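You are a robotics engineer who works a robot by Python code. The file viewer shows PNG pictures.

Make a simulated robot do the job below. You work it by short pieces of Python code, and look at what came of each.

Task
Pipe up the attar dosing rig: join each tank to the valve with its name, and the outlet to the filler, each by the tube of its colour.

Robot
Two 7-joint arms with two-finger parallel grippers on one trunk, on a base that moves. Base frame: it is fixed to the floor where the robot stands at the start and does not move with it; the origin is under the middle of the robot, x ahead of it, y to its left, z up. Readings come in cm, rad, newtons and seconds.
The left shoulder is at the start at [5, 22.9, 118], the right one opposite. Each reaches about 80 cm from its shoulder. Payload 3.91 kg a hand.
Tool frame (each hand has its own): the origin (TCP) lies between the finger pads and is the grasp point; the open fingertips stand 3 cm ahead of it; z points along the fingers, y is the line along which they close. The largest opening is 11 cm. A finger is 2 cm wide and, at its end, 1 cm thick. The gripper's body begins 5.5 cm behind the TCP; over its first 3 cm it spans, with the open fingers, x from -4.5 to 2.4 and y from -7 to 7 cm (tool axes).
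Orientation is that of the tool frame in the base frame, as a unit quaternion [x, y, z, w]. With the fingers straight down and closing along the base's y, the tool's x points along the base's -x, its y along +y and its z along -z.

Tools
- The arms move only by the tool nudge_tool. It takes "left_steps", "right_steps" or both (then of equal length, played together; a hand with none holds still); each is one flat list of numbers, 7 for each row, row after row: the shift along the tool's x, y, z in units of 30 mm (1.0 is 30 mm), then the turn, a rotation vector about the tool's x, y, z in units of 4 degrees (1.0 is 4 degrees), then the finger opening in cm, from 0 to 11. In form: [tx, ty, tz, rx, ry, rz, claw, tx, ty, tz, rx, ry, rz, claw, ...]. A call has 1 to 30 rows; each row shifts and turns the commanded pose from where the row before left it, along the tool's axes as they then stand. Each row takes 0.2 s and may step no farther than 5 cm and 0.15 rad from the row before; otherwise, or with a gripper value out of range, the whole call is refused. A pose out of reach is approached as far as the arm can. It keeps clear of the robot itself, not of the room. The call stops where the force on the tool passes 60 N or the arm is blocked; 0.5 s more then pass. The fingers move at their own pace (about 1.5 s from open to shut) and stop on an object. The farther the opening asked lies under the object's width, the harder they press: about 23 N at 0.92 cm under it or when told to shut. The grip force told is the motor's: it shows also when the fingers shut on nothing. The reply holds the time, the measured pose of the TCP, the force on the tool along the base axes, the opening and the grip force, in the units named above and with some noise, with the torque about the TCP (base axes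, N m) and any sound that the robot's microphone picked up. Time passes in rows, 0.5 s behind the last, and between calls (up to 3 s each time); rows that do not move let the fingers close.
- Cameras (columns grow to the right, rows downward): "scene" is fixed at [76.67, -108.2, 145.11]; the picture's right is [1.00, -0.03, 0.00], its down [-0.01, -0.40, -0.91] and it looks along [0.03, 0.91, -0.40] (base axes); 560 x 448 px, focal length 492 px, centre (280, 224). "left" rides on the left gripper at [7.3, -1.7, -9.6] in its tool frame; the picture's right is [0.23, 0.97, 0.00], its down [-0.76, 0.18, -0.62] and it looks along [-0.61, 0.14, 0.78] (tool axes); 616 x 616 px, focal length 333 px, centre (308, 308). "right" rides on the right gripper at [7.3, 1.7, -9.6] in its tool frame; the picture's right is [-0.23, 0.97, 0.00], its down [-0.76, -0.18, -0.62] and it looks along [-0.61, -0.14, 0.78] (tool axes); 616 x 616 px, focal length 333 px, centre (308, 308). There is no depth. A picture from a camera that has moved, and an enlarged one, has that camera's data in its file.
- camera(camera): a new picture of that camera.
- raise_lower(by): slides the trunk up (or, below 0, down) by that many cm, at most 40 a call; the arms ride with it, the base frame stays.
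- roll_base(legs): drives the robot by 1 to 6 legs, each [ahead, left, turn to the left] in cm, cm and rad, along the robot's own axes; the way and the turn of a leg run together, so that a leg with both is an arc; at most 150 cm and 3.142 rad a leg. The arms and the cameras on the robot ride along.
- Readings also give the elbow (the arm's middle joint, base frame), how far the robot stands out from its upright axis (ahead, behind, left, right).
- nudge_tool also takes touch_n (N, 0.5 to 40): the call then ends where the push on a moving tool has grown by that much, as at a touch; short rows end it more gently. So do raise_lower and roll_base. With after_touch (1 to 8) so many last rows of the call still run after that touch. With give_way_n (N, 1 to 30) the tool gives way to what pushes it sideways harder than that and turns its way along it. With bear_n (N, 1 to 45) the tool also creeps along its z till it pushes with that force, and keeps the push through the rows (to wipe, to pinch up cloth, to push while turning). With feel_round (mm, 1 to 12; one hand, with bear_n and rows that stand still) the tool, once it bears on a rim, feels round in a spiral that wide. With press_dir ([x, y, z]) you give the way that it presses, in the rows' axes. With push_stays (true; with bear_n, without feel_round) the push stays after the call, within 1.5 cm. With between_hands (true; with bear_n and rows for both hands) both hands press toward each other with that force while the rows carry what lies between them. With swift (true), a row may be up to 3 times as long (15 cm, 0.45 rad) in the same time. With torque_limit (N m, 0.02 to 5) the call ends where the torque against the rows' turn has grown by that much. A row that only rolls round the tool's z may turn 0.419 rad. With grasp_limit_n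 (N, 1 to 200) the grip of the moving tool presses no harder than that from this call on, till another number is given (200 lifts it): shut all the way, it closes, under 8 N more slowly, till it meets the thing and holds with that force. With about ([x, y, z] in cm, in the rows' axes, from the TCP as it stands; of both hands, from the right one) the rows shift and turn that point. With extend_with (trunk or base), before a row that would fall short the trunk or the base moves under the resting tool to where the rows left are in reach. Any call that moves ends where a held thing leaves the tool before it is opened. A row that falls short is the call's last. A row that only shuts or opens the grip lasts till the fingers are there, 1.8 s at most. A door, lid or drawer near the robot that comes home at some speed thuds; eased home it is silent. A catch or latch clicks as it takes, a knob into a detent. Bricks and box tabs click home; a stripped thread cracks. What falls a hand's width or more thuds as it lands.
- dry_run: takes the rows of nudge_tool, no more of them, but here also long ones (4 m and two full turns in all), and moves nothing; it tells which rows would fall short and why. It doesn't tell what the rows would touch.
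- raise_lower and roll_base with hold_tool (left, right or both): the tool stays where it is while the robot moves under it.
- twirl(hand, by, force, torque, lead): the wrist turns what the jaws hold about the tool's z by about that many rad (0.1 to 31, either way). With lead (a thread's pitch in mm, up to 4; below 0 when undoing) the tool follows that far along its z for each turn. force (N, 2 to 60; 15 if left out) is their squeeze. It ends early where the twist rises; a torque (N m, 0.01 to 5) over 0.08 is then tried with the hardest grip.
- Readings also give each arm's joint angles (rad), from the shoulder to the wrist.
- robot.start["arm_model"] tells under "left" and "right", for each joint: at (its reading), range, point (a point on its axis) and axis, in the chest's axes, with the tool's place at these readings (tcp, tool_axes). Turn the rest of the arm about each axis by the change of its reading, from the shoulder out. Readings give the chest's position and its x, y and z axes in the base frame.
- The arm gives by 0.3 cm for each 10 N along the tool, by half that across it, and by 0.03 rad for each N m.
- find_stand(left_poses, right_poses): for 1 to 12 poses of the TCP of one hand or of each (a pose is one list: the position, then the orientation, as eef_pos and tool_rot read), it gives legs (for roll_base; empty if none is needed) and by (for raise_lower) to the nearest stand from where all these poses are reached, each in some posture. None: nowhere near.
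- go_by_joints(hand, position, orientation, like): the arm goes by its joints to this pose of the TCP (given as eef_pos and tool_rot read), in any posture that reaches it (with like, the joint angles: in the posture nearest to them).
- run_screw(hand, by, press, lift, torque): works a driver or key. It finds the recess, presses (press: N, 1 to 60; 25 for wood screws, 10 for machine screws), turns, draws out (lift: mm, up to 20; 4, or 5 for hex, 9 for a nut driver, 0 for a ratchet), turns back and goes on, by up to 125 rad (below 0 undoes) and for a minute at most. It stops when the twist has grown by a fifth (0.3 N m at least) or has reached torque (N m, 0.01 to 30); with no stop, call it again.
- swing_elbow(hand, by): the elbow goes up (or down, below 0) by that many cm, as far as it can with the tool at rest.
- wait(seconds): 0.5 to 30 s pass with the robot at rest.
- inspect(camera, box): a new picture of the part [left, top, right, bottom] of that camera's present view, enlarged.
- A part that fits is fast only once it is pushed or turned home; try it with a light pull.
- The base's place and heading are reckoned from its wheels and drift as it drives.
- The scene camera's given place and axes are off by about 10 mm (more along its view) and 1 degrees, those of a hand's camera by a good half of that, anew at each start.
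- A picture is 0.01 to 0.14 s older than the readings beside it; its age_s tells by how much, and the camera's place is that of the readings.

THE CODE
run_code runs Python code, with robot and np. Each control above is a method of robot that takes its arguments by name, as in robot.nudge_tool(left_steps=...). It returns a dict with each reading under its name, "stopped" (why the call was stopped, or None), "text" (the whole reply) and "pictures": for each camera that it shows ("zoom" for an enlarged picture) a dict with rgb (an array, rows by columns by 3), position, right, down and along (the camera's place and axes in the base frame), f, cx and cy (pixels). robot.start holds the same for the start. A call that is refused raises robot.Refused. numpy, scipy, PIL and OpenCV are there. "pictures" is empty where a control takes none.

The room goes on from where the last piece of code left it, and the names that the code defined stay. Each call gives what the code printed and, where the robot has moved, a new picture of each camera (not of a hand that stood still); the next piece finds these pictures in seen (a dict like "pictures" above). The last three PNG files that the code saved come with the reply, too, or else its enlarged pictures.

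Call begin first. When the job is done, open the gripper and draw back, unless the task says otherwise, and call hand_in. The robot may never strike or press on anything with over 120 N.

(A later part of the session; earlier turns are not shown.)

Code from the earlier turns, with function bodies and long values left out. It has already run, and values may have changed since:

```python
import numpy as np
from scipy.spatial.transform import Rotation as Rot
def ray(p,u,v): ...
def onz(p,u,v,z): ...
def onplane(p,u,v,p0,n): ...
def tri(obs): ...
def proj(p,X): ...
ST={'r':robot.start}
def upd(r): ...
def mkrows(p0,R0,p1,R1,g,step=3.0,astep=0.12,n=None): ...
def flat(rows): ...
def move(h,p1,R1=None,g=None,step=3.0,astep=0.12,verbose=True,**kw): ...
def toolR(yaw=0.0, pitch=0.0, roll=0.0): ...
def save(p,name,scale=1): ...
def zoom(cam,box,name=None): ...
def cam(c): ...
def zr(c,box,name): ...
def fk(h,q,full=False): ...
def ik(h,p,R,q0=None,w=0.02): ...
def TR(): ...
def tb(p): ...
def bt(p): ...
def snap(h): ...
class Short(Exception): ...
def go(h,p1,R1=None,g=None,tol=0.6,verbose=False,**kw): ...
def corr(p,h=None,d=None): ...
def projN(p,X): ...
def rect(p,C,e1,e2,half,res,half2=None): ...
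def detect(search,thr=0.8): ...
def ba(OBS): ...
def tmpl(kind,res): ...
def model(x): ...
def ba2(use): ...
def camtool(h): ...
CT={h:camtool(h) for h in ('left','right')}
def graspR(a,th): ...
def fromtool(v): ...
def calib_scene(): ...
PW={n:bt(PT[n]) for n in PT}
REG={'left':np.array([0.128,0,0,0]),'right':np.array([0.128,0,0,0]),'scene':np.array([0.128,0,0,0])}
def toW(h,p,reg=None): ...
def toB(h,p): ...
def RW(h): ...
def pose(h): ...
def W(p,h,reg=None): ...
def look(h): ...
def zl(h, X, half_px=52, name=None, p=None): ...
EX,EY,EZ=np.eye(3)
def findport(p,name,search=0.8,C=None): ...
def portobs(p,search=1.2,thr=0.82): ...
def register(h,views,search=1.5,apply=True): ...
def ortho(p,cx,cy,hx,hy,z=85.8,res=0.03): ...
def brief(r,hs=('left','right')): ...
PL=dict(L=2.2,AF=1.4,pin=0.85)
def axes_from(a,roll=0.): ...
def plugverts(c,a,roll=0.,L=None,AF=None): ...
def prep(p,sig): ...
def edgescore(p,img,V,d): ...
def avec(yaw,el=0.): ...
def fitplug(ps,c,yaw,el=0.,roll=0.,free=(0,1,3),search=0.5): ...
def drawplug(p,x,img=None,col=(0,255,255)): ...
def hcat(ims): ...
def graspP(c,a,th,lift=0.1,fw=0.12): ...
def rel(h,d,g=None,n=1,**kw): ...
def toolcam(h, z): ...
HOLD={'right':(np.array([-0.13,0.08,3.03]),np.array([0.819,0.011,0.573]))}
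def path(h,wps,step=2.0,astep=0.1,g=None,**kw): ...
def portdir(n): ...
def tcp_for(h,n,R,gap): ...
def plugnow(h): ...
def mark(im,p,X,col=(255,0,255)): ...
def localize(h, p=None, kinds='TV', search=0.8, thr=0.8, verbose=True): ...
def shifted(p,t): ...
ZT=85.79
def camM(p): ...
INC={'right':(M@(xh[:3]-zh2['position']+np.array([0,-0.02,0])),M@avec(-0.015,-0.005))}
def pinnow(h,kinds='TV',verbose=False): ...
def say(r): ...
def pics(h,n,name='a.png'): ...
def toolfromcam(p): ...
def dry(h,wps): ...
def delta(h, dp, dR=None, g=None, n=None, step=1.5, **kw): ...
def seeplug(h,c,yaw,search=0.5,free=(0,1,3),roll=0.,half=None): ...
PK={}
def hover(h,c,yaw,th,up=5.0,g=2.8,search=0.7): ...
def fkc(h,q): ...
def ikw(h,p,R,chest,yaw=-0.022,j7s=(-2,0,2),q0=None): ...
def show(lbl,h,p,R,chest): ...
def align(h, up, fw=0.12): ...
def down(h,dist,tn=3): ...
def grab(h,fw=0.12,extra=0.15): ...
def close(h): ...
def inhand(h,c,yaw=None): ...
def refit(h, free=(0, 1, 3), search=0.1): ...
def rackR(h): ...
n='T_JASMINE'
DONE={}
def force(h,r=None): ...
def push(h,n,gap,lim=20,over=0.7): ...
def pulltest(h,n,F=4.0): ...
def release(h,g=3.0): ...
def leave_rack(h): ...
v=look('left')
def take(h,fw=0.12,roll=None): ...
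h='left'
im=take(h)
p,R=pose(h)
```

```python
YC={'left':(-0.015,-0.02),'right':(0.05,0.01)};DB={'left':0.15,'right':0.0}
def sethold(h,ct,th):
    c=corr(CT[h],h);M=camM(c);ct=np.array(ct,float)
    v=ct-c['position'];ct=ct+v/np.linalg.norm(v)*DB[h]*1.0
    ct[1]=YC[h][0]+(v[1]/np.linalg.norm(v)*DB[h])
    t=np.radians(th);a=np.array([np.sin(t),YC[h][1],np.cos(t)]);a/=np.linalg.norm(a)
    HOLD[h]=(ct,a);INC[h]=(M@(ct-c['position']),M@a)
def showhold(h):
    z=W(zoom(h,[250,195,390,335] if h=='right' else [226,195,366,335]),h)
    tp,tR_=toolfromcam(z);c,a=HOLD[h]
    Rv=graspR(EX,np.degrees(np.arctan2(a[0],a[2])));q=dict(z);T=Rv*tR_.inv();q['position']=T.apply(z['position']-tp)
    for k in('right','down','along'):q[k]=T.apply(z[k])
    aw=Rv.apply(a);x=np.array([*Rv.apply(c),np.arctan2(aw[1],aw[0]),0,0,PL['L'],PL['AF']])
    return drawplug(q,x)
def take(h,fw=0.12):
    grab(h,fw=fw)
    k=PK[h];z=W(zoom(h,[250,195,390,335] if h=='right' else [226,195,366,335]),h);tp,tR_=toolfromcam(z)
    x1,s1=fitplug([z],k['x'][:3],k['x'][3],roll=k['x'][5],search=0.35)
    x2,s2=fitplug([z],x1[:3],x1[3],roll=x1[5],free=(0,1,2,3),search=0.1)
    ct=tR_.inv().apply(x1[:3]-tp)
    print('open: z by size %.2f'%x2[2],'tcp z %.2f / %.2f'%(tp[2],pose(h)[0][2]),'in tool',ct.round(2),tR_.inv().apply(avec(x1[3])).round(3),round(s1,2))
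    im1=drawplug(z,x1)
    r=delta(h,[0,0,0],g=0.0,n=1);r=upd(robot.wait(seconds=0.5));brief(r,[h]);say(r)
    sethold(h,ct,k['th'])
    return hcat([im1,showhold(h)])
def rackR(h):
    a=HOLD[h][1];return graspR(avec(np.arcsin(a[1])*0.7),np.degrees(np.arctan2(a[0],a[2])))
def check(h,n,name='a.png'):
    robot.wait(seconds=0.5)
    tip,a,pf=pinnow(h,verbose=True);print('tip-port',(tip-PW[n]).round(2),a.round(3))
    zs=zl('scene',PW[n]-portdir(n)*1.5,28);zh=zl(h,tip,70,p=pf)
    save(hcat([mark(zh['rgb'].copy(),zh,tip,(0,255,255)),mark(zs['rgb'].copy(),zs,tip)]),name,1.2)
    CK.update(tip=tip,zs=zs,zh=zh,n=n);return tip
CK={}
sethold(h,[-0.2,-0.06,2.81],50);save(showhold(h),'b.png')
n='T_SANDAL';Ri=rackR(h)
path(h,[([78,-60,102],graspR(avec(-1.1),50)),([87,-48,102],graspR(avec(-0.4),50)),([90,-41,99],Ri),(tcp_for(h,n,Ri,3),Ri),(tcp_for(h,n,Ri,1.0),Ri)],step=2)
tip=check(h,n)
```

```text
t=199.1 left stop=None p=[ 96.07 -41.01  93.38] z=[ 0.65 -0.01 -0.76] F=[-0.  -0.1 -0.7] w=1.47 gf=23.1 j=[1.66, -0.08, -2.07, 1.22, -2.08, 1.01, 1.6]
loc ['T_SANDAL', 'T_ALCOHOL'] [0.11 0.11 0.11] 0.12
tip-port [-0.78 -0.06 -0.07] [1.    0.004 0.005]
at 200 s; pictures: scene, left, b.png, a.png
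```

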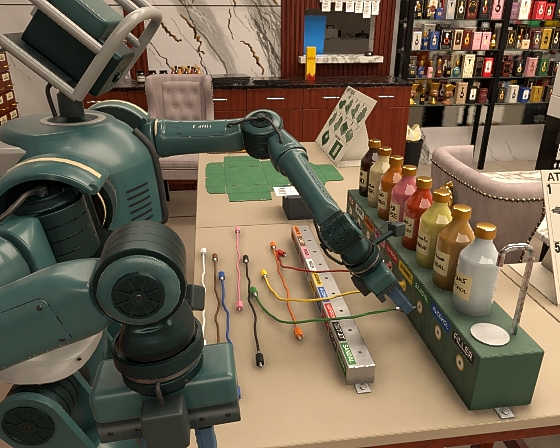

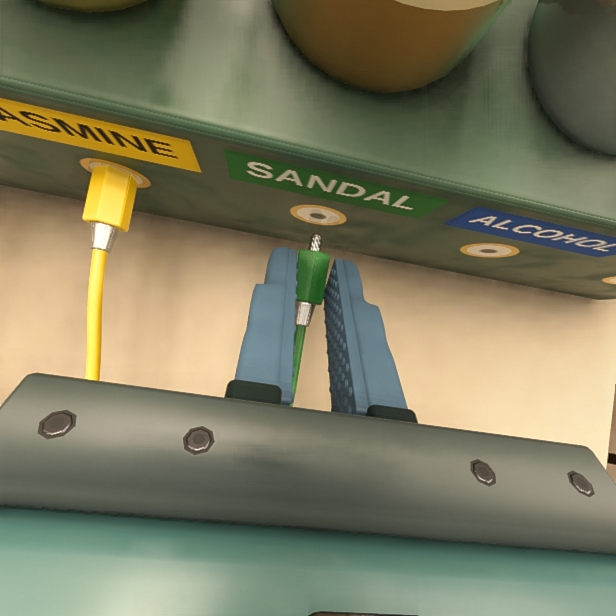

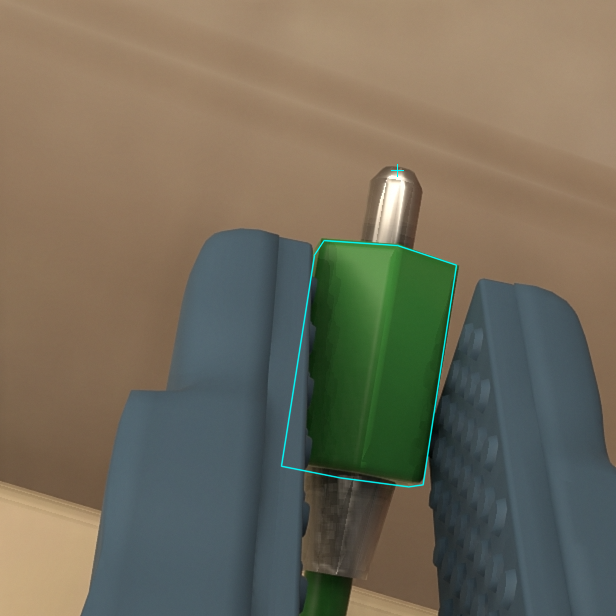

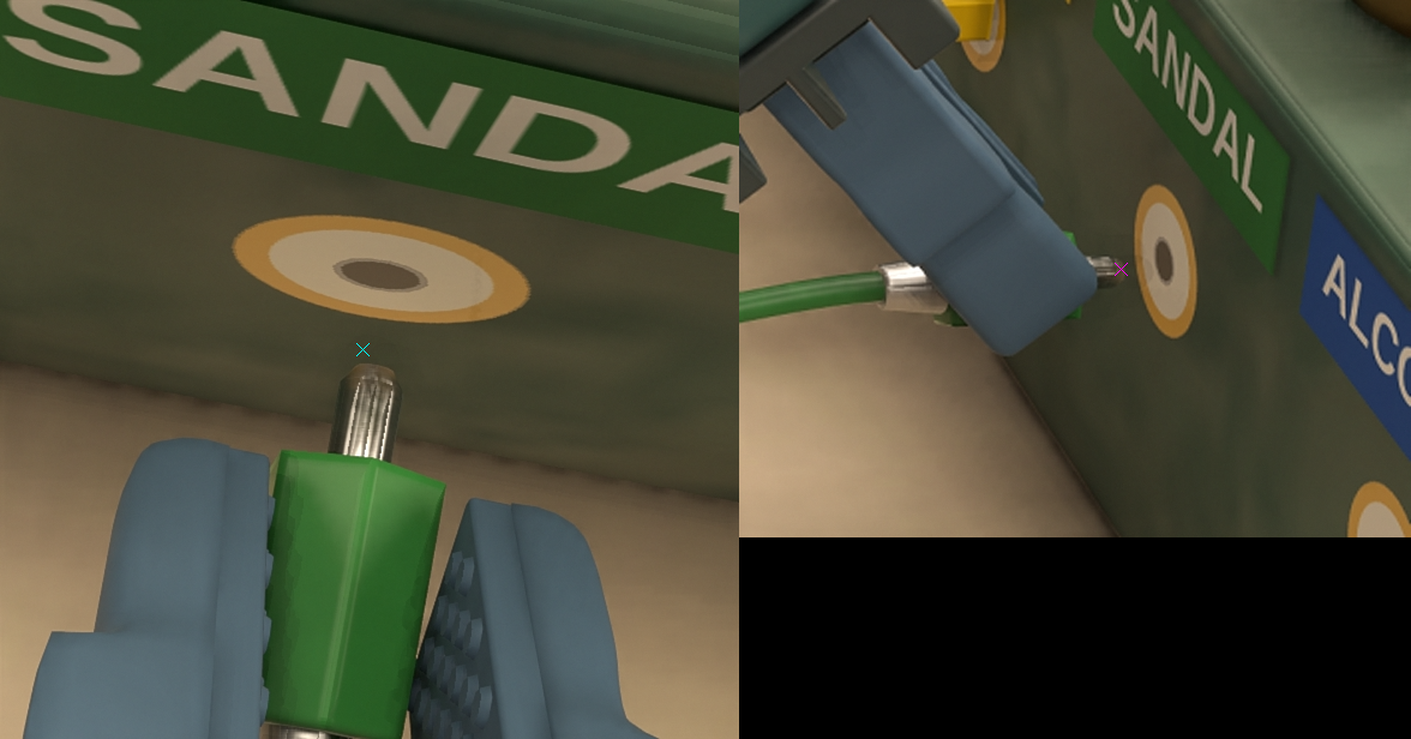

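```python
def check(h,n,name='a.png'):
    robot.wait(seconds=0.5)
    tip,a,pf=pinnow(h,verbose=True);print('tip-port',(tip-PW[n]).round(2),a.round(3))
    zs=zl('scene',PW[n]-portdir(n)*1.5,28);zh=zl(h,tip,70,p=pf);zh['position']=pf['position']
    save(hcat([mark(zh['rgb'].copy(),zh,tip,(0,255,255)),mark(zs['rgb'].copy(),zs,tip)]),name,1.2)
    CK.update(tip=tip,zs=zs,zh=zh,n=n);return tip
def seat(h,n,tip,adj=(0,0,0)):
    d=portdir(n);tip=tip+np.array(adj,float)
    delta(h,PW[n]-0.45*d-tip,n=2)
    ok=push(h,n,0.45) and pulltest(h,n)
    print(n,'seated' if ok else 'NOT seated');pics(h,n)
    if ok: DONE[n]=1
    return ok
if seat(h,n,tip,(0,0,-0.02)):
    leave_rack(h)
    go('left',[78,-28,110],graspR(avec(-0.5),50),g=10,verbose=True)
    v=look('left');save(ortho(v,78,-34,24,28,res=0.055),'b.png')
```

```text
travel 1.50 (seat at 1.37) F=[-12.5   2.1   1. ]
  >> heard: snap
pull 2.6 N, moved 0.01
T_SANDAL seated
t=212.0 left stop=None p=[ 89.85 -41.09 105.44] z=[ 0.64 -0.01 -0.77] F=[-0.2  0.3  1. ] w=2.99 gf=0.1 j=[1.95, 0.02, -1.94, 1.55, -1.91, 1.21, 1.66]
t=213.8 left stop=None p=[ 77.81 -27.92 109.99] z=[ 0.57 -0.31 -0.76] F=[-0.1 -0.5 -0.1] w=9.99 gf=0.0 j=[2.16, 0.7, -1.92, 2.32, -1.9, 1.03, 1.3]
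at 214 s; pictures: scene, left, a.png, b.png
```

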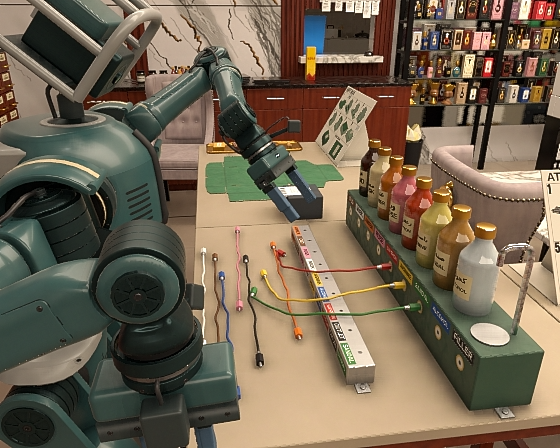

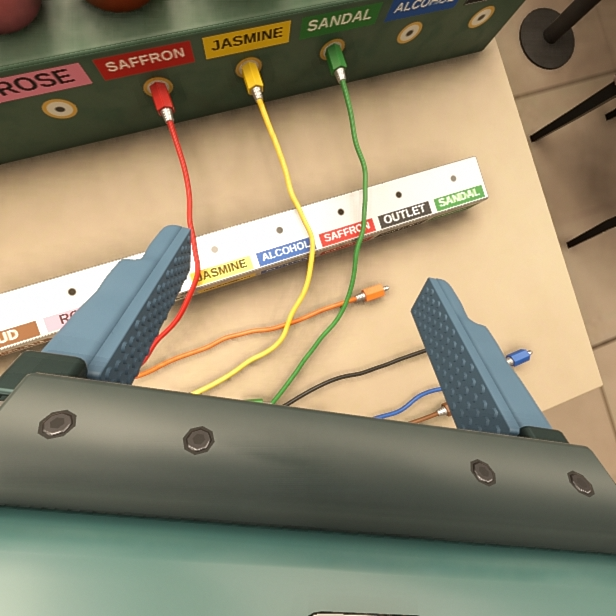

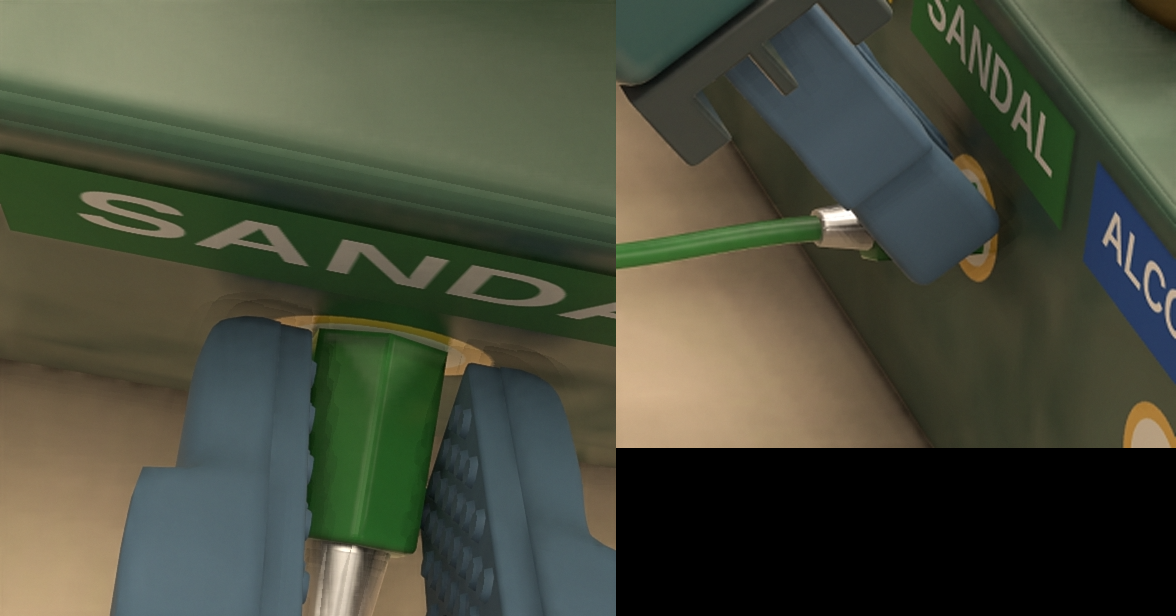

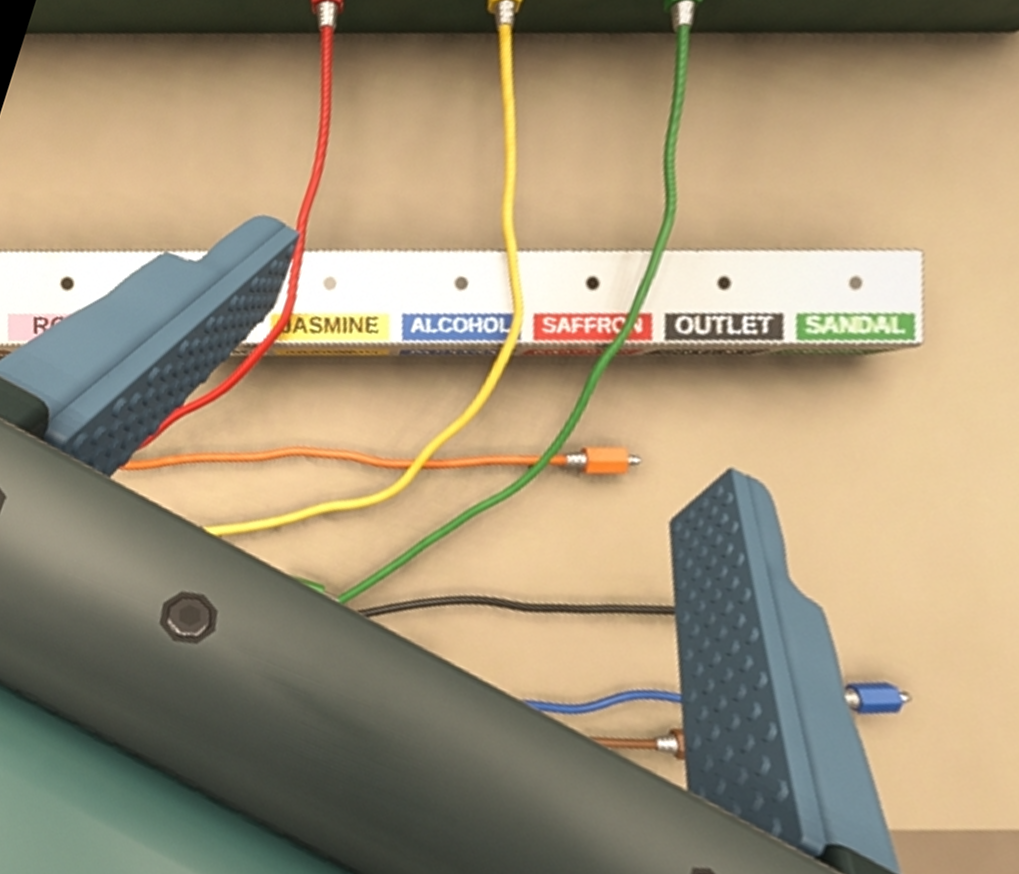

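```python
def rolled(R,deg): return Rot.from_euler('x',-deg,degrees=True)*R
for ch in ([36.4,-33.6,118],[37,-38,118],[37,-38,124],[36,-41,118]):
    for nn in ('T_ALCOHOL','T_FILLER'):
        for rl in (0,15,25):
            R=rolled(Ri,rl);show('%s roll %d'%(nn,rl),'left',tcp_for('left',nn,R,-1.5),R,ch)
print(rolled(Ri,20).apply(EZ))
go('left',[72,-24,108],graspR(avec(-1.3),55),g=10,verbose=True)
v=look('left');save(ortho(v,70,-36,18,28,res=0.05),'b.png')
```

```text
T_ALCOHOL roll 0 left [36.4, -33.6, 118] margin 0.02 q=[ 1.41 -0.38 -1.72  0.61 -2.25  1.09  1.24] elbow=[ 69. -25. 113.]
T_ALCOHOL roll 15 left [36.4, -33.6, 118] margin 0.21 q=[ 1.44 -0.19 -1.77  0.89 -2.23  0.91  1.5 ] elbow=[ 71. -19. 114.]
T_ALCOHOL roll 25 left [36.4, -33.6, 118] margin 0.32 q=[ 1.29 -0.08 -1.53  1.01  0.7  -0.88 -1.63] elbow=[ 71. -16. 110.]
T_FILLER roll 0 left [36.4, -33.6, 118] NONE
T_FILLER roll 15 left [36.4, -33.6, 118] NONE
T_FILLER roll 25 left [36.4, -33.6, 118] NONE
T_ALCOHOL roll 0 left [37, -38, 118] margin 0.22 q=[ 1.47 -0.18 -1.8   0.94 -2.23  1.12  1.38] elbow=[ 72. -23. 115.]
T_ALCOHOL roll 15 left [37, -38, 118] margin 0.37 q=[ 1.49 -0.03 -1.83  1.12 -2.24  0.91  1.6 ] elbow=[ 73. -19. 115.]
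T_ALCOHOL roll 25 left [37, -38, 118] margin 0.48 q=[ 1.28  0.08 -1.52  1.21  0.68 -0.91 -1.6 ] elbow=[ 72. -15. 109.]
T_FILLER roll 0 left [37, -38, 118] NONE
T_FILLER roll 15 left [37, -38, 118] margin 0.05 q=[ 1.4  -0.35 -1.71  0.69 -2.24  0.91  1.42] elbow=[ 70. -28. 113.]
T_FILLER roll 25 left [37, -38, 118] margin 0.18 q=[ 1.3  -0.23 -1.54  0.85  0.71 -0.86 -1.63] elbow=[ 71. -25. 110.]
T_ALCOHOL roll 0 left [37, -38, 124] margin 0.18 q=[ 1.35 -0.22 -1.84  0.82 -2.31  1.03  1.39] elbow=[ 71. -25. 117.]
T_ALCOHOL roll 15 left [37, -38, 124] margin 0.35 q=[ 1.18 -0.05 -1.51  1.01  0.57 -0.96 -1.72] elbow=[ 71. -19. 112.]
T_ALCOHOL roll 25 left [37, -38, 124] margin 0.44 q=[ 1.17  0.04 -1.54  1.1   0.58 -0.8  -1.59] elbow=[ 71. -17. 112.]
T_FILLER roll 0 left [37, -38, 124] NONE
T_FILLER roll 15 left [37, -38, 124] NONE
T_FILLER roll 25 left [37, -38, 124] margin 0.12 q=[ 1.18 -0.28 -1.55  0.69  0.63 -0.73 -1.65] elbow=[ 69. -26. 113.]
T_ALCOHOL roll 0 left [36, -41, 118] margin 0.31 q=[ 1.5  -0.09 -1.83  1.02 -2.21  1.09  1.38] elbow=[ 72. -24. 115.]
T_ALCOHOL roll 15 left [36, -41, 118] margin 0.45 q=[ 1.5   0.05 -1.83  1.17 -2.23  0.88  1.57] elbow=[ 72. -19. 115.]
T_ALCOHOL roll 25 left [36, -41, 118] margin 0.56 q=[ 1.3   0.16 -1.54  1.24  0.72 -0.87 -1.62] elbow=[ 71. -16. 110.]
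T_FILLER roll 0 left [36, -41, 118] NONE
T_FILLER roll 15 left [36, -41, 118] margin 0.16 q=[ 1.42 -0.24 -1.74  0.81 -2.22  0.9   1.45] elbow=[ 71. -28. 113.]
T_FILLER roll 25 left [36, -41, 118] margin 0.27 q=[ 1.3  -0.13 -1.53  0.94  0.72 -0.86 -1.65] elbow=[ 71. -25. 110.]
[ 0.64272463 -0.27045755 -0.71676897]
t=215.7 left stop=None p=[ 72.07 -24.01 107.85] z=[ 0.15 -0.56 -0.82] F=[ 0.2 -0.1 -0.9] w=9.99 gf=0.0 j=[2.08, 1.04, -1.91, 2.33, -1.27, 0.86, -0.06]
at 216 s; pictures: scene, left, b.png
```

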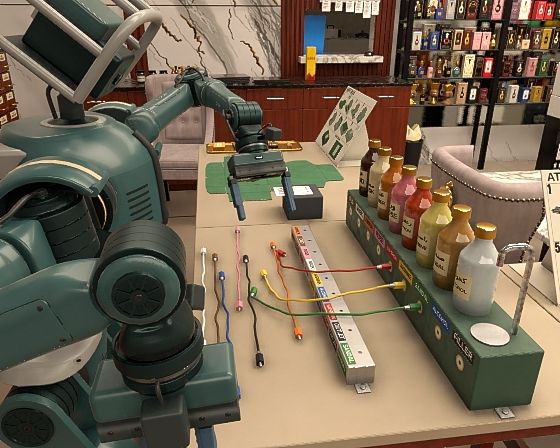

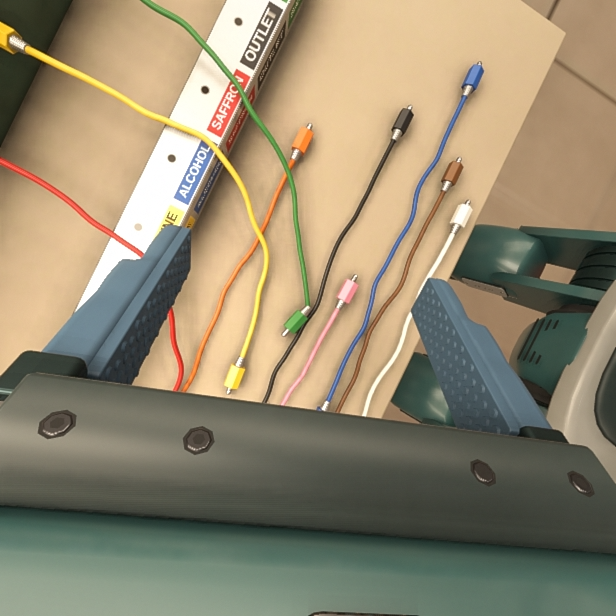

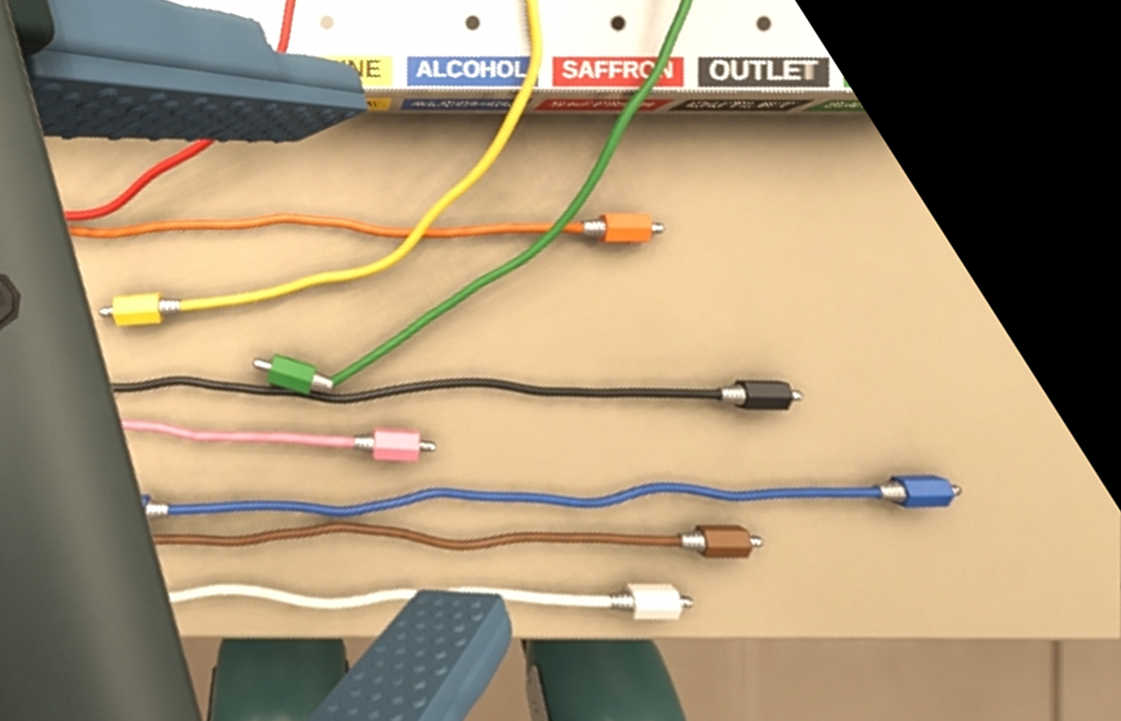

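```python
r=upd(robot.roll_base(legs=[[0.4,-4.2,0]]));print(r['stopped'],toW('left',r['chest position']))
vl=[look('left')]
go('left',[76,-38,102],graspR(avec(-1.2),50),g=2.8);vl.append(look('left'));register('left',vl);REG['right']=REG['left'].copy()
im=hover('left',[68.3,-46.1,ZT],-np.pi/2,50,g=2.8,up=3.5);save(im,'a.png')
```

```text
stopped in leg 1: the robot was blocked (the scanner: something stands in the base's way); the commanded pose is now the measured one [ 36.82324551 -37.15646132 117.87280433]
left 7 reg [ 0.1297 -0.1788 -0.0571  0.1514] rms 0.68
t=223.0 left stop=None p=[ 68.33 -44.21  91.68] z=[-0.   -0.64 -0.77] F=[ 0.7 -1.2  0. ] w=2.79 gf=0.1 j=[1.65, 0.38, -2.06, 2.11, -2.06, 0.47, 0.43]
plug [ 68.321 -46.23   85.79   -1.581] 4.94
at 223 s; pictures: scene, right, left, a.png
```

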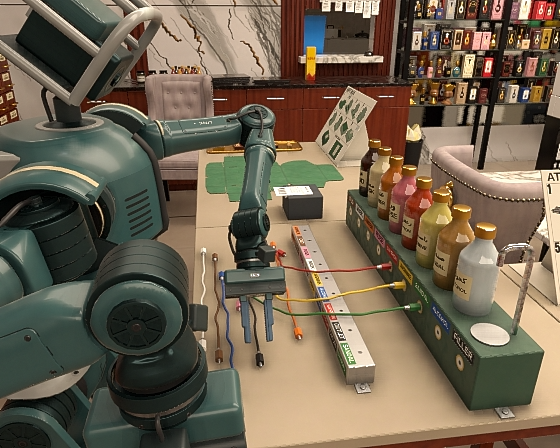

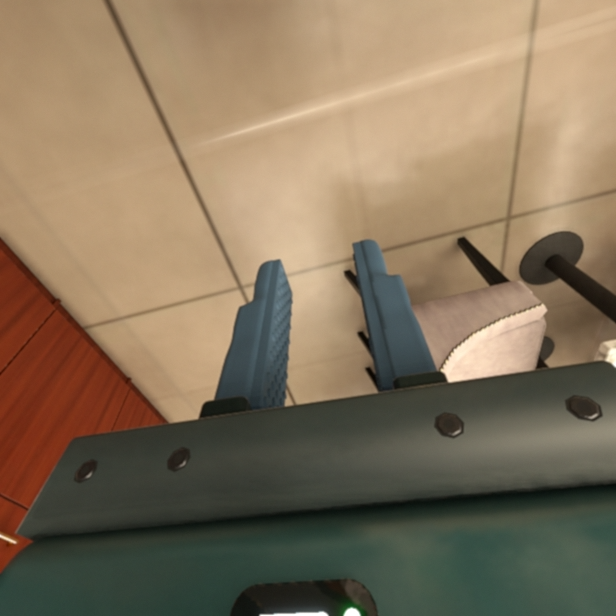

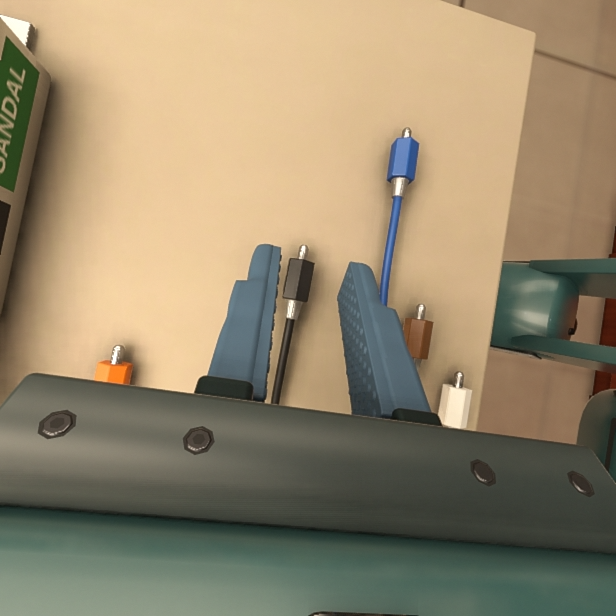

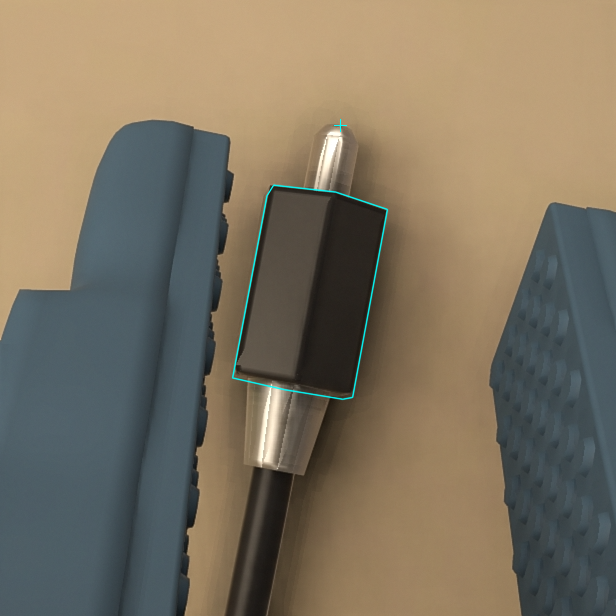

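```python
h='left';im=take(h);save(im,'a.png')
assert 1.2<ST['r'][h+'_gripper_width']<1.7
p,R=pose(h);n='T_FILLER';Ri=rolled(rackR(h),28)
w1=[(p+[0,0,3],None),(p+[1,-16,8],None),([74,-66,112],None),([76,-66,118],None)]
w2=[([84,-60,106],rolled(graspR(avec(-0.7),50),15)),([90,-57,98],Ri),(tcp_for(h,n,Ri,3),Ri),(tcp_for(h,n,Ri,1.0),Ri)]
dry(h,w1+w2+[(tcp_for(h,n,Ri,-1.7),Ri)])
```

```text
t=225.2 left stop=None p=[ 68.48 -44.43  87.94] z=[-0.01 -0.65 -0.76] F=[-1.  -0.6  0.3] w=2.79 gf=0.1 j=[1.53, 0.37, -2.08, 2.05, -2.15, 0.45, 0.41]
open: z by size 85.61 tcp z 88.04 / 88.07 in tool [-0.17  0.01  2.8 ] [ 0.763 -0.005  0.647] 4.39
t=227.0 left stop=None p=[ 68.52 -44.48  88.07] z=[-0.01 -0.65 -0.76] F=[1.1 0.2 0.2] w=1.48 gf=23.1 j=[1.54, 0.37, -2.08, 2.05, -2.15, 0.45, 0.41]
  >> stops so far: 1
every row is in reach
at 227 s; pictures: scene, left, a.png
```

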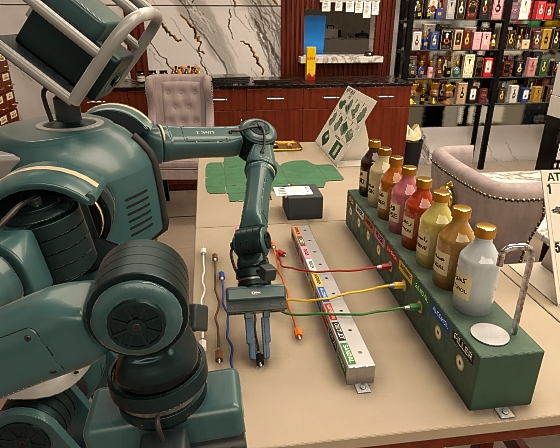

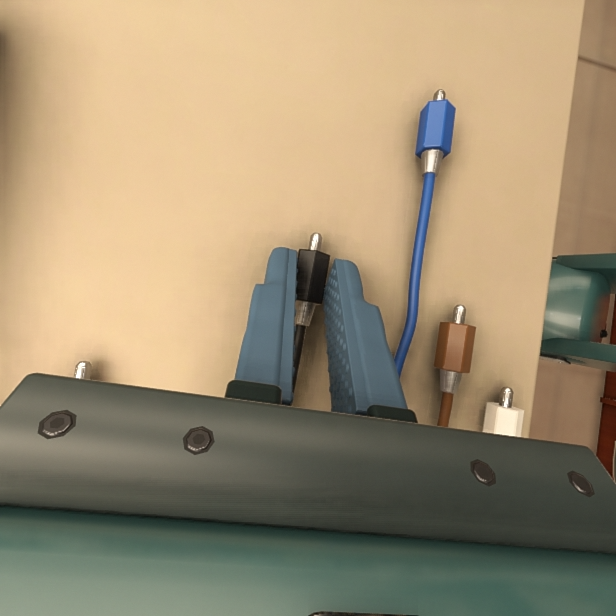

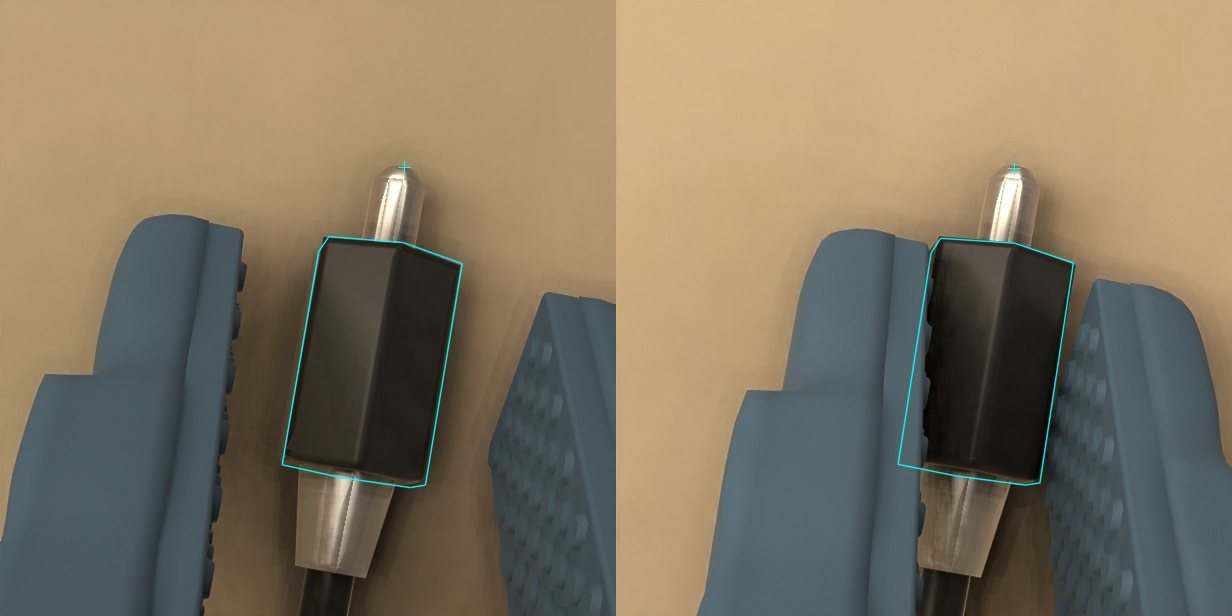

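```python
path(h,w1,step=2)
zoom('scene',[200,220,420,420],'b.png')
```

```text
t=232.3 left stop=None p=[ 75.97 -66.06 118.2 ] z=[-0.01 -0.65 -0.76] F=[ 1.5 -0.2 -0.2] w=1.48 gf=22.9 j=[1.9, -0.26, -1.45, 1.11, -1.19, 1.04, -0.17]
at 232 s; pictures: scene, left, b.png
```

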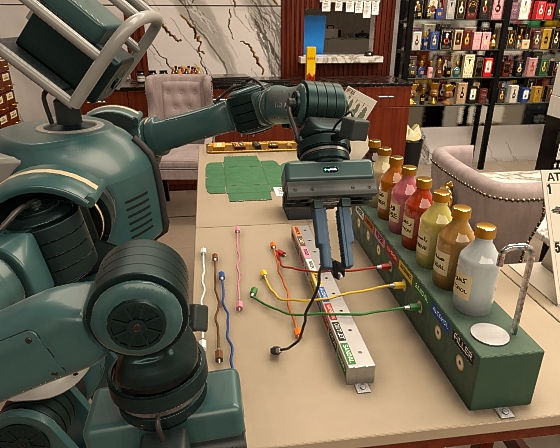

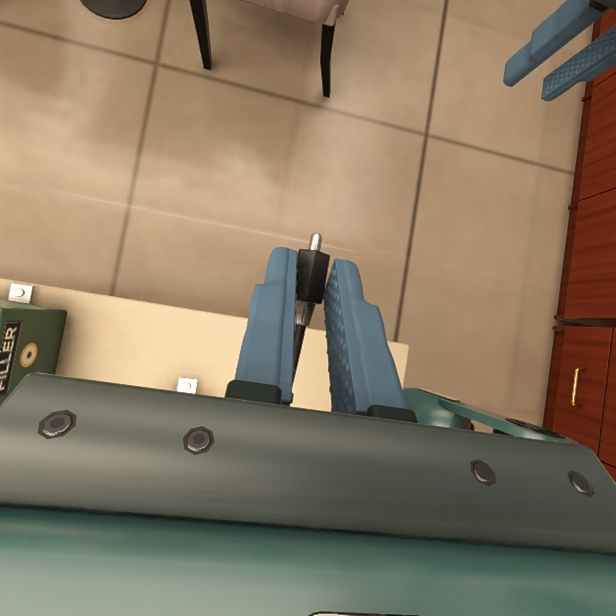

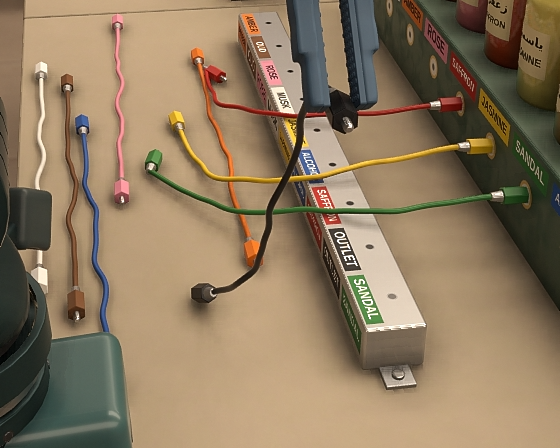

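```python
path(h,w2,step=1.6)
tip=check(h,n)
```

```text
t=237.7 left stop=None p=[ 95.9  -56.44  93.05] z=[ 0.64 -0.37 -0.67] F=[-0.2 -0.9 -0.4] w=1.48 gf=23.3 j=[1.52, -0.22, -1.96, 1.0, -2.22, 0.72, 1.89]
loc ['T_ALCOHOL', 'T_FILLER'] [0.05 0.3  0.18] 0.16
tip-port [-1.01  0.32  0.06] [ 1.     0.01  -0.002]
at 238 s; pictures: scene, left, a.png
```

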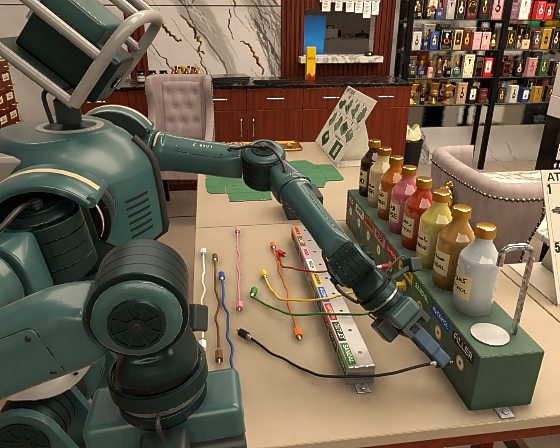

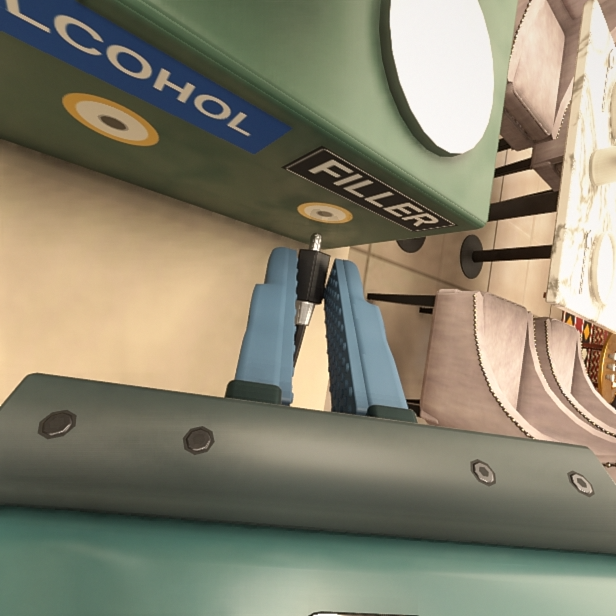

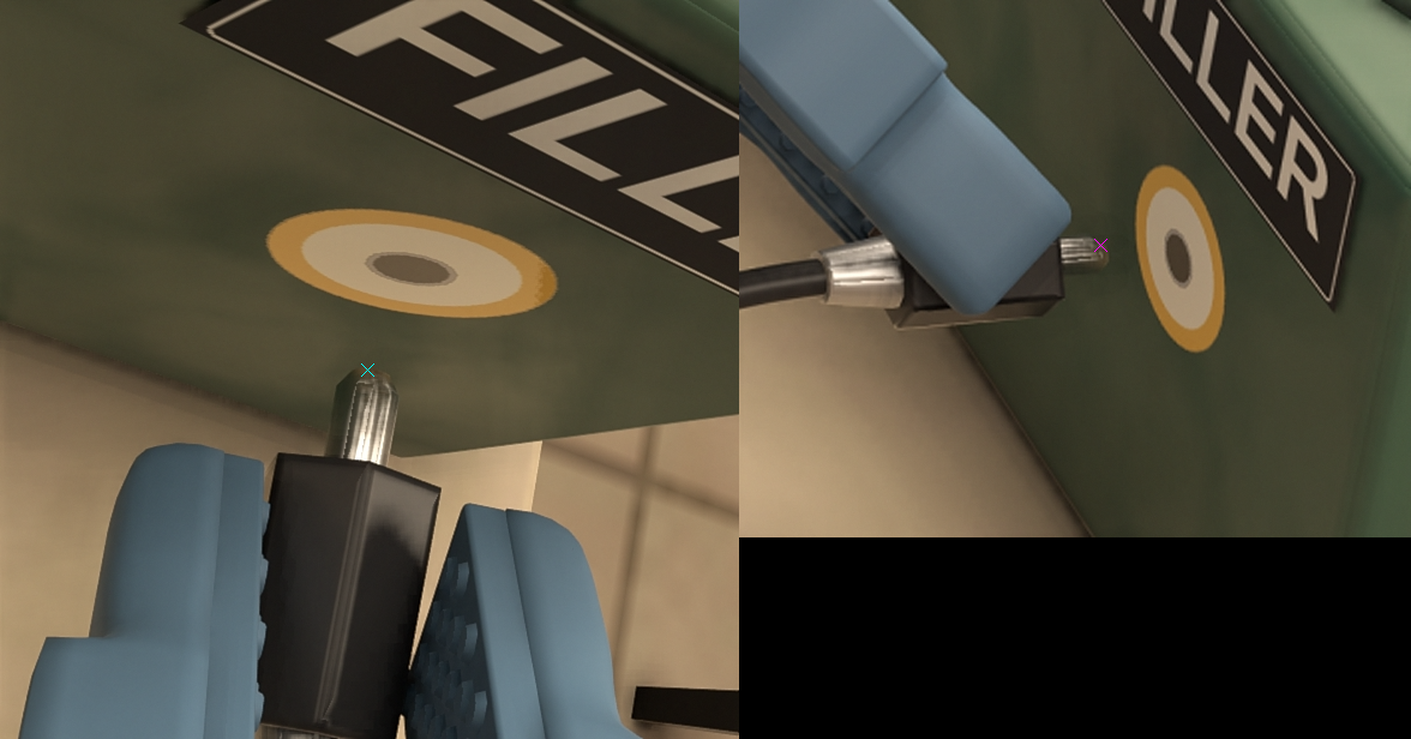

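```python
def fix(us,vs,uh=None,vh=None):
    zh,zs=CK['zh'],CK['zs']
    uv=projN(zh,CK['tip']) if uh is None else np.array([uh,vh])/1.2
    X,res=tri([(zh,*uv),(zs,us/1.2-616,vs/1.2)]);print('fixed',(X-CK['tip']).round(2),res);return X
tip=fix(1109,254,367,367)
if seat(h,n,tip):
    release(h);p,R=pose(h)
    path(h,[(p+[-1.5,1,2.5],None),(p+[-8,5,12],None),([74,-44,106],graspR(avec(-1.3),50))],step=1.5)
    v=look('left');save(ortho(v,72,-44,20,22,res=0.05),'b.png')
```

```text
fixed [ 0.08 -0.07 -0.1 ] [0.02 0.02]
travel 1.45 (seat at 1.37) F=[-11.3   2.6  -0.3]
  >> heard: snap
  >> stops so far: 1
  >> stops so far: 1
pull 2.3 N, moved 0.02
  >> stops so far: 1
T_FILLER seated
  >> stops so far: 1
  >> stops so far: 1
t=253.4 left stop=None p=[ 74.03 -44.12 105.91] z=[ 0.17 -0.62 -0.77] F=[-0.1  1.1 -0.4] w=2.97 gf=0.1 j=[2.17, 0.37, -2.07, 2.11, -1.53, 0.44, 0.49]
at 253 s; pictures: scene, left, a.png, b.png
```

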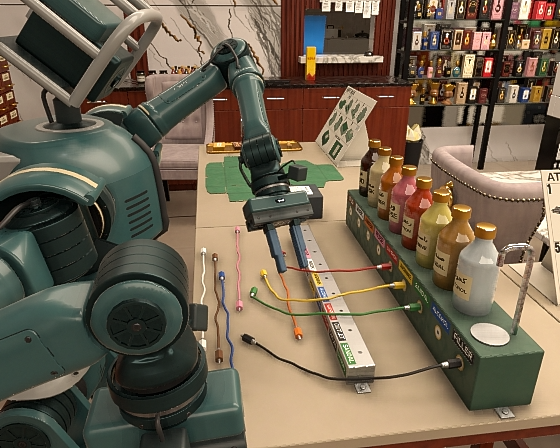

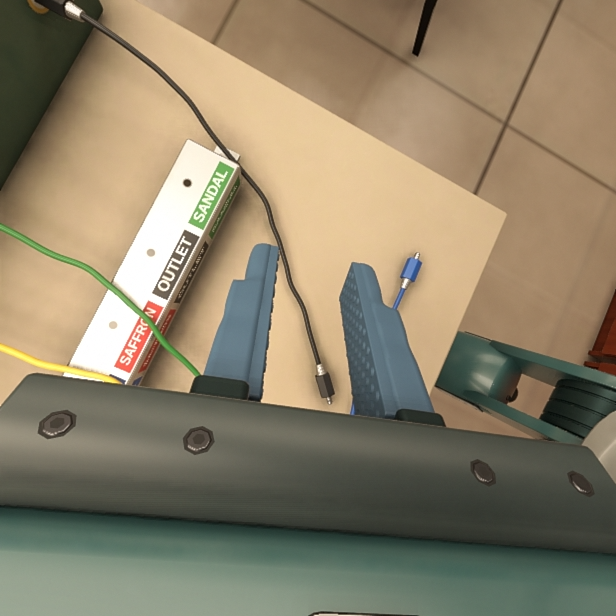

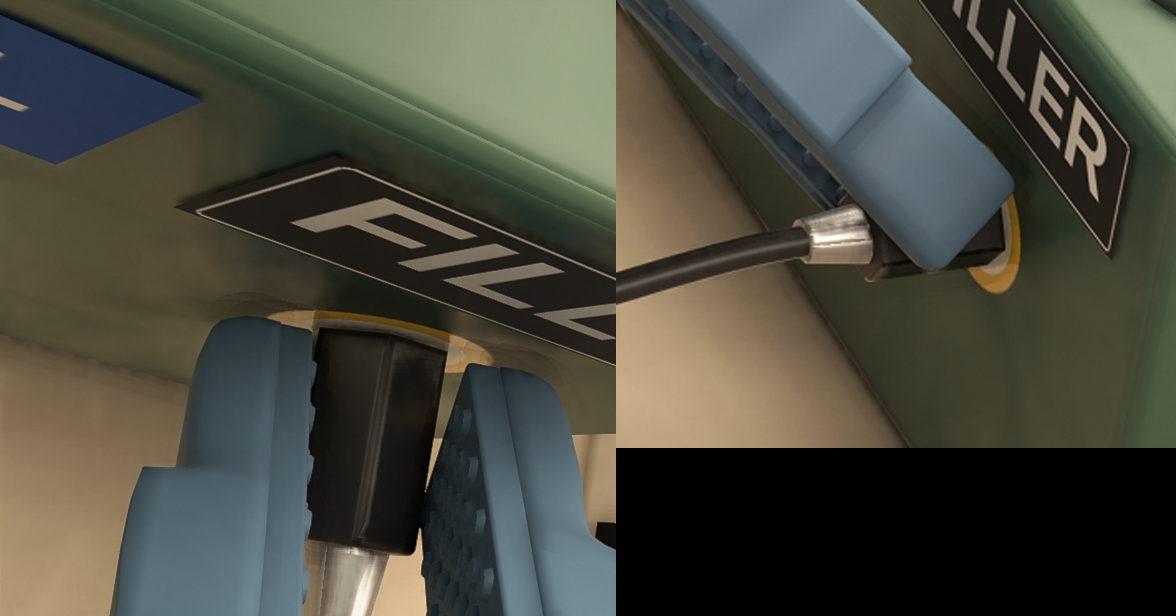

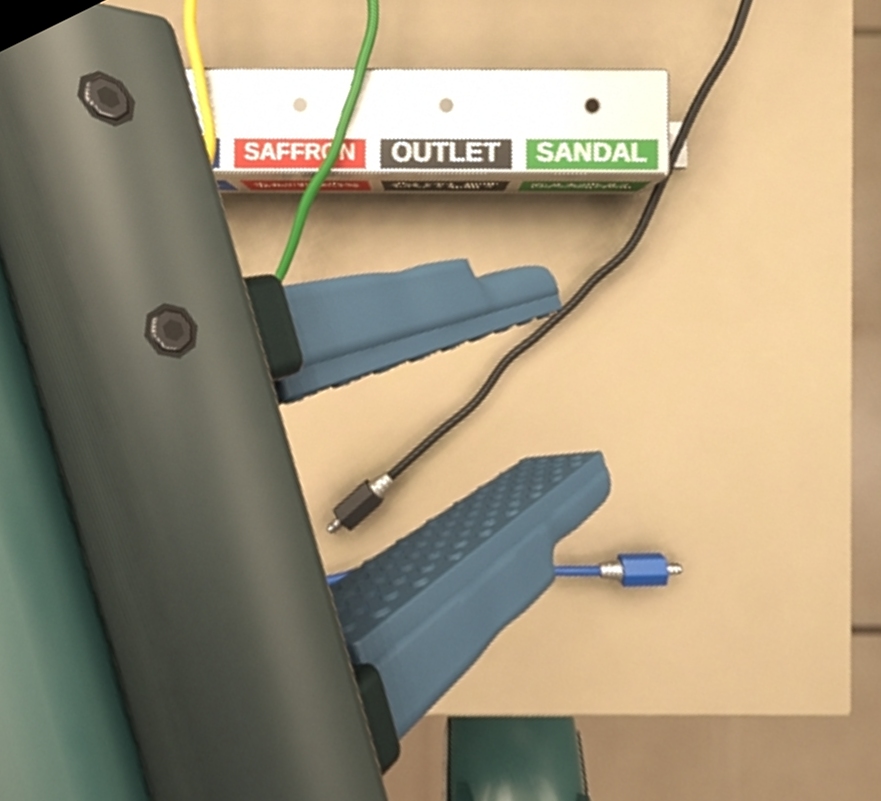

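```python
def say(r):
    for l in r['text'].split('\n'):
        if not any(l.startswith(k) for k in('clock','left_','right_','trunk travel','robot x','stands','chest','right joints','left joints','stops so far')): print('  >>',l)
im=hover('left',[63.5,-54.2,ZT],-np.pi/2,50,g=2.8,up=3.5);save(im,'a.png')
```

```text
t=255.9 left stop=None p=[ 63.34 -52.47  91.57] z=[ 0.   -0.65 -0.76] F=[0.2 0.1 0.5] w=2.77 gf=0.2 j=[1.69, 0.04, -2.06, 2.05, -2.31, 0.52, 0.91]
plug [ 63.362 -54.218  85.79   -1.543] 5.68
at 256 s; pictures: scene, left, a.png
```

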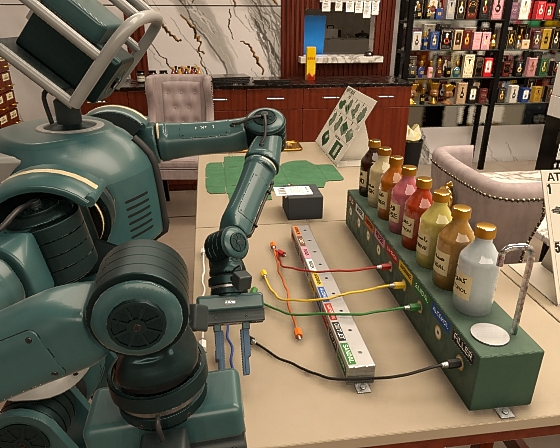

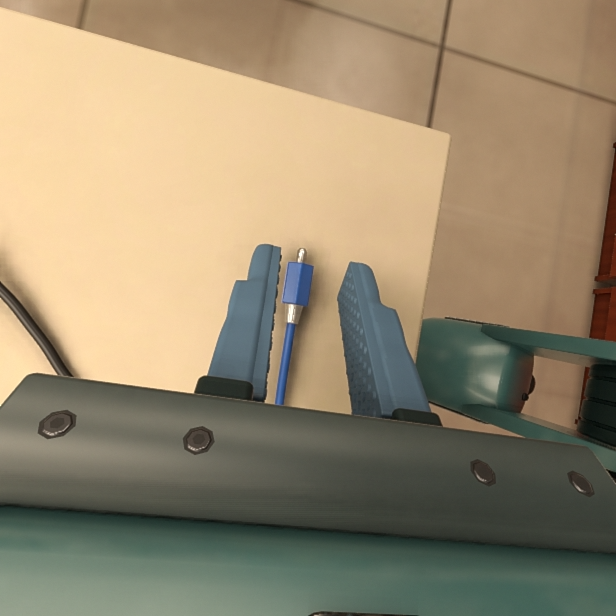

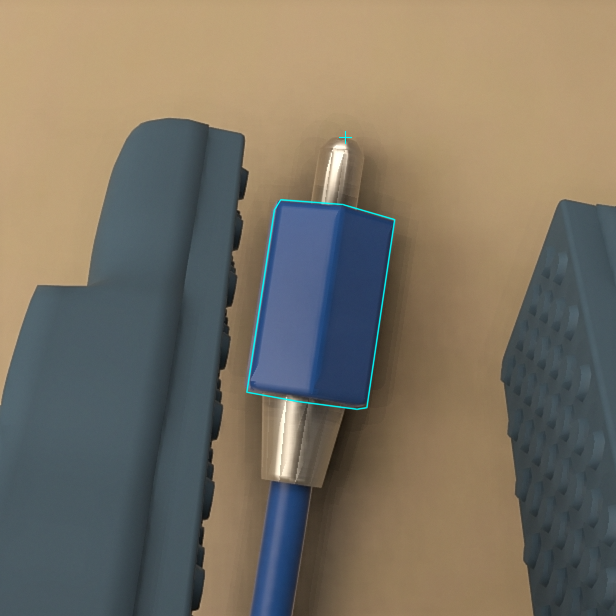

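```python
DB['left']=0.19
h='left';im=take(h);save(im,'b.png')
assert 1.2<ST['r'][h+'_gripper_width']<1.7
p,R=pose(h);n='T_ALCOHOL';Ri=rolled(rackR(h),8)
w1=[(p+[0,0,3],None),(p+[2,-9,8],None),([68,-62,110],None)]
w2=[([80,-53,107],rolled(graspR(avec(-0.7),50),5)),([90,-49,99],Ri),(tcp_for(h,n,Ri,3),Ri),(tcp_for(h,n,Ri,1.0),Ri)]
dry(h,w1+w2+[(tcp_for(h,n,Ri,-1.7),Ri)])
path(h,w1+w2,step=1.8)
tip=check(h,n)
```

```text
t=258.2 left stop=None p=[ 63.47 -52.34  88.06] z=[ 0.02 -0.64 -0.77] F=[ 1.2 -0.1  0. ] w=2.77 gf=0.0 j=[1.57, 0.04, -2.09, 2.0, -2.42, 0.56, 0.94]
open: z by size 85.50 tcp z 88.24 / 88.23 in tool [-0.35  0.06  2.91] [ 0.765 -0.001  0.644] 5.46
t=260.0 left stop=None p=[ 63.63 -52.37  88.24] z=[ 0.02 -0.64 -0.77] F=[ 0.9 -0.1 -0.3] w=1.47 gf=22.8 j=[1.57, 0.04, -2.08, 2.0, -2.42, 0.56, 0.94]
every row is in reach
t=268.8 left stop=None p=[ 95.8  -48.95  93.6 ] z=[ 0.64 -0.12 -0.76] F=[ 0.4 -0.2 -0.4] w=1.47 gf=22.9 j=[1.7, -0.17, -2.13, 1.15, -2.0, 0.88, 1.72]
loc ['T_ALCOHOL'] [ 0.03  0.16 -0.03] 0.02
tip-port [-1.    0.07 -0.06] [ 1.     0.006 -0.001]
at 269 s; pictures: scene, left, b.png, a.png
```

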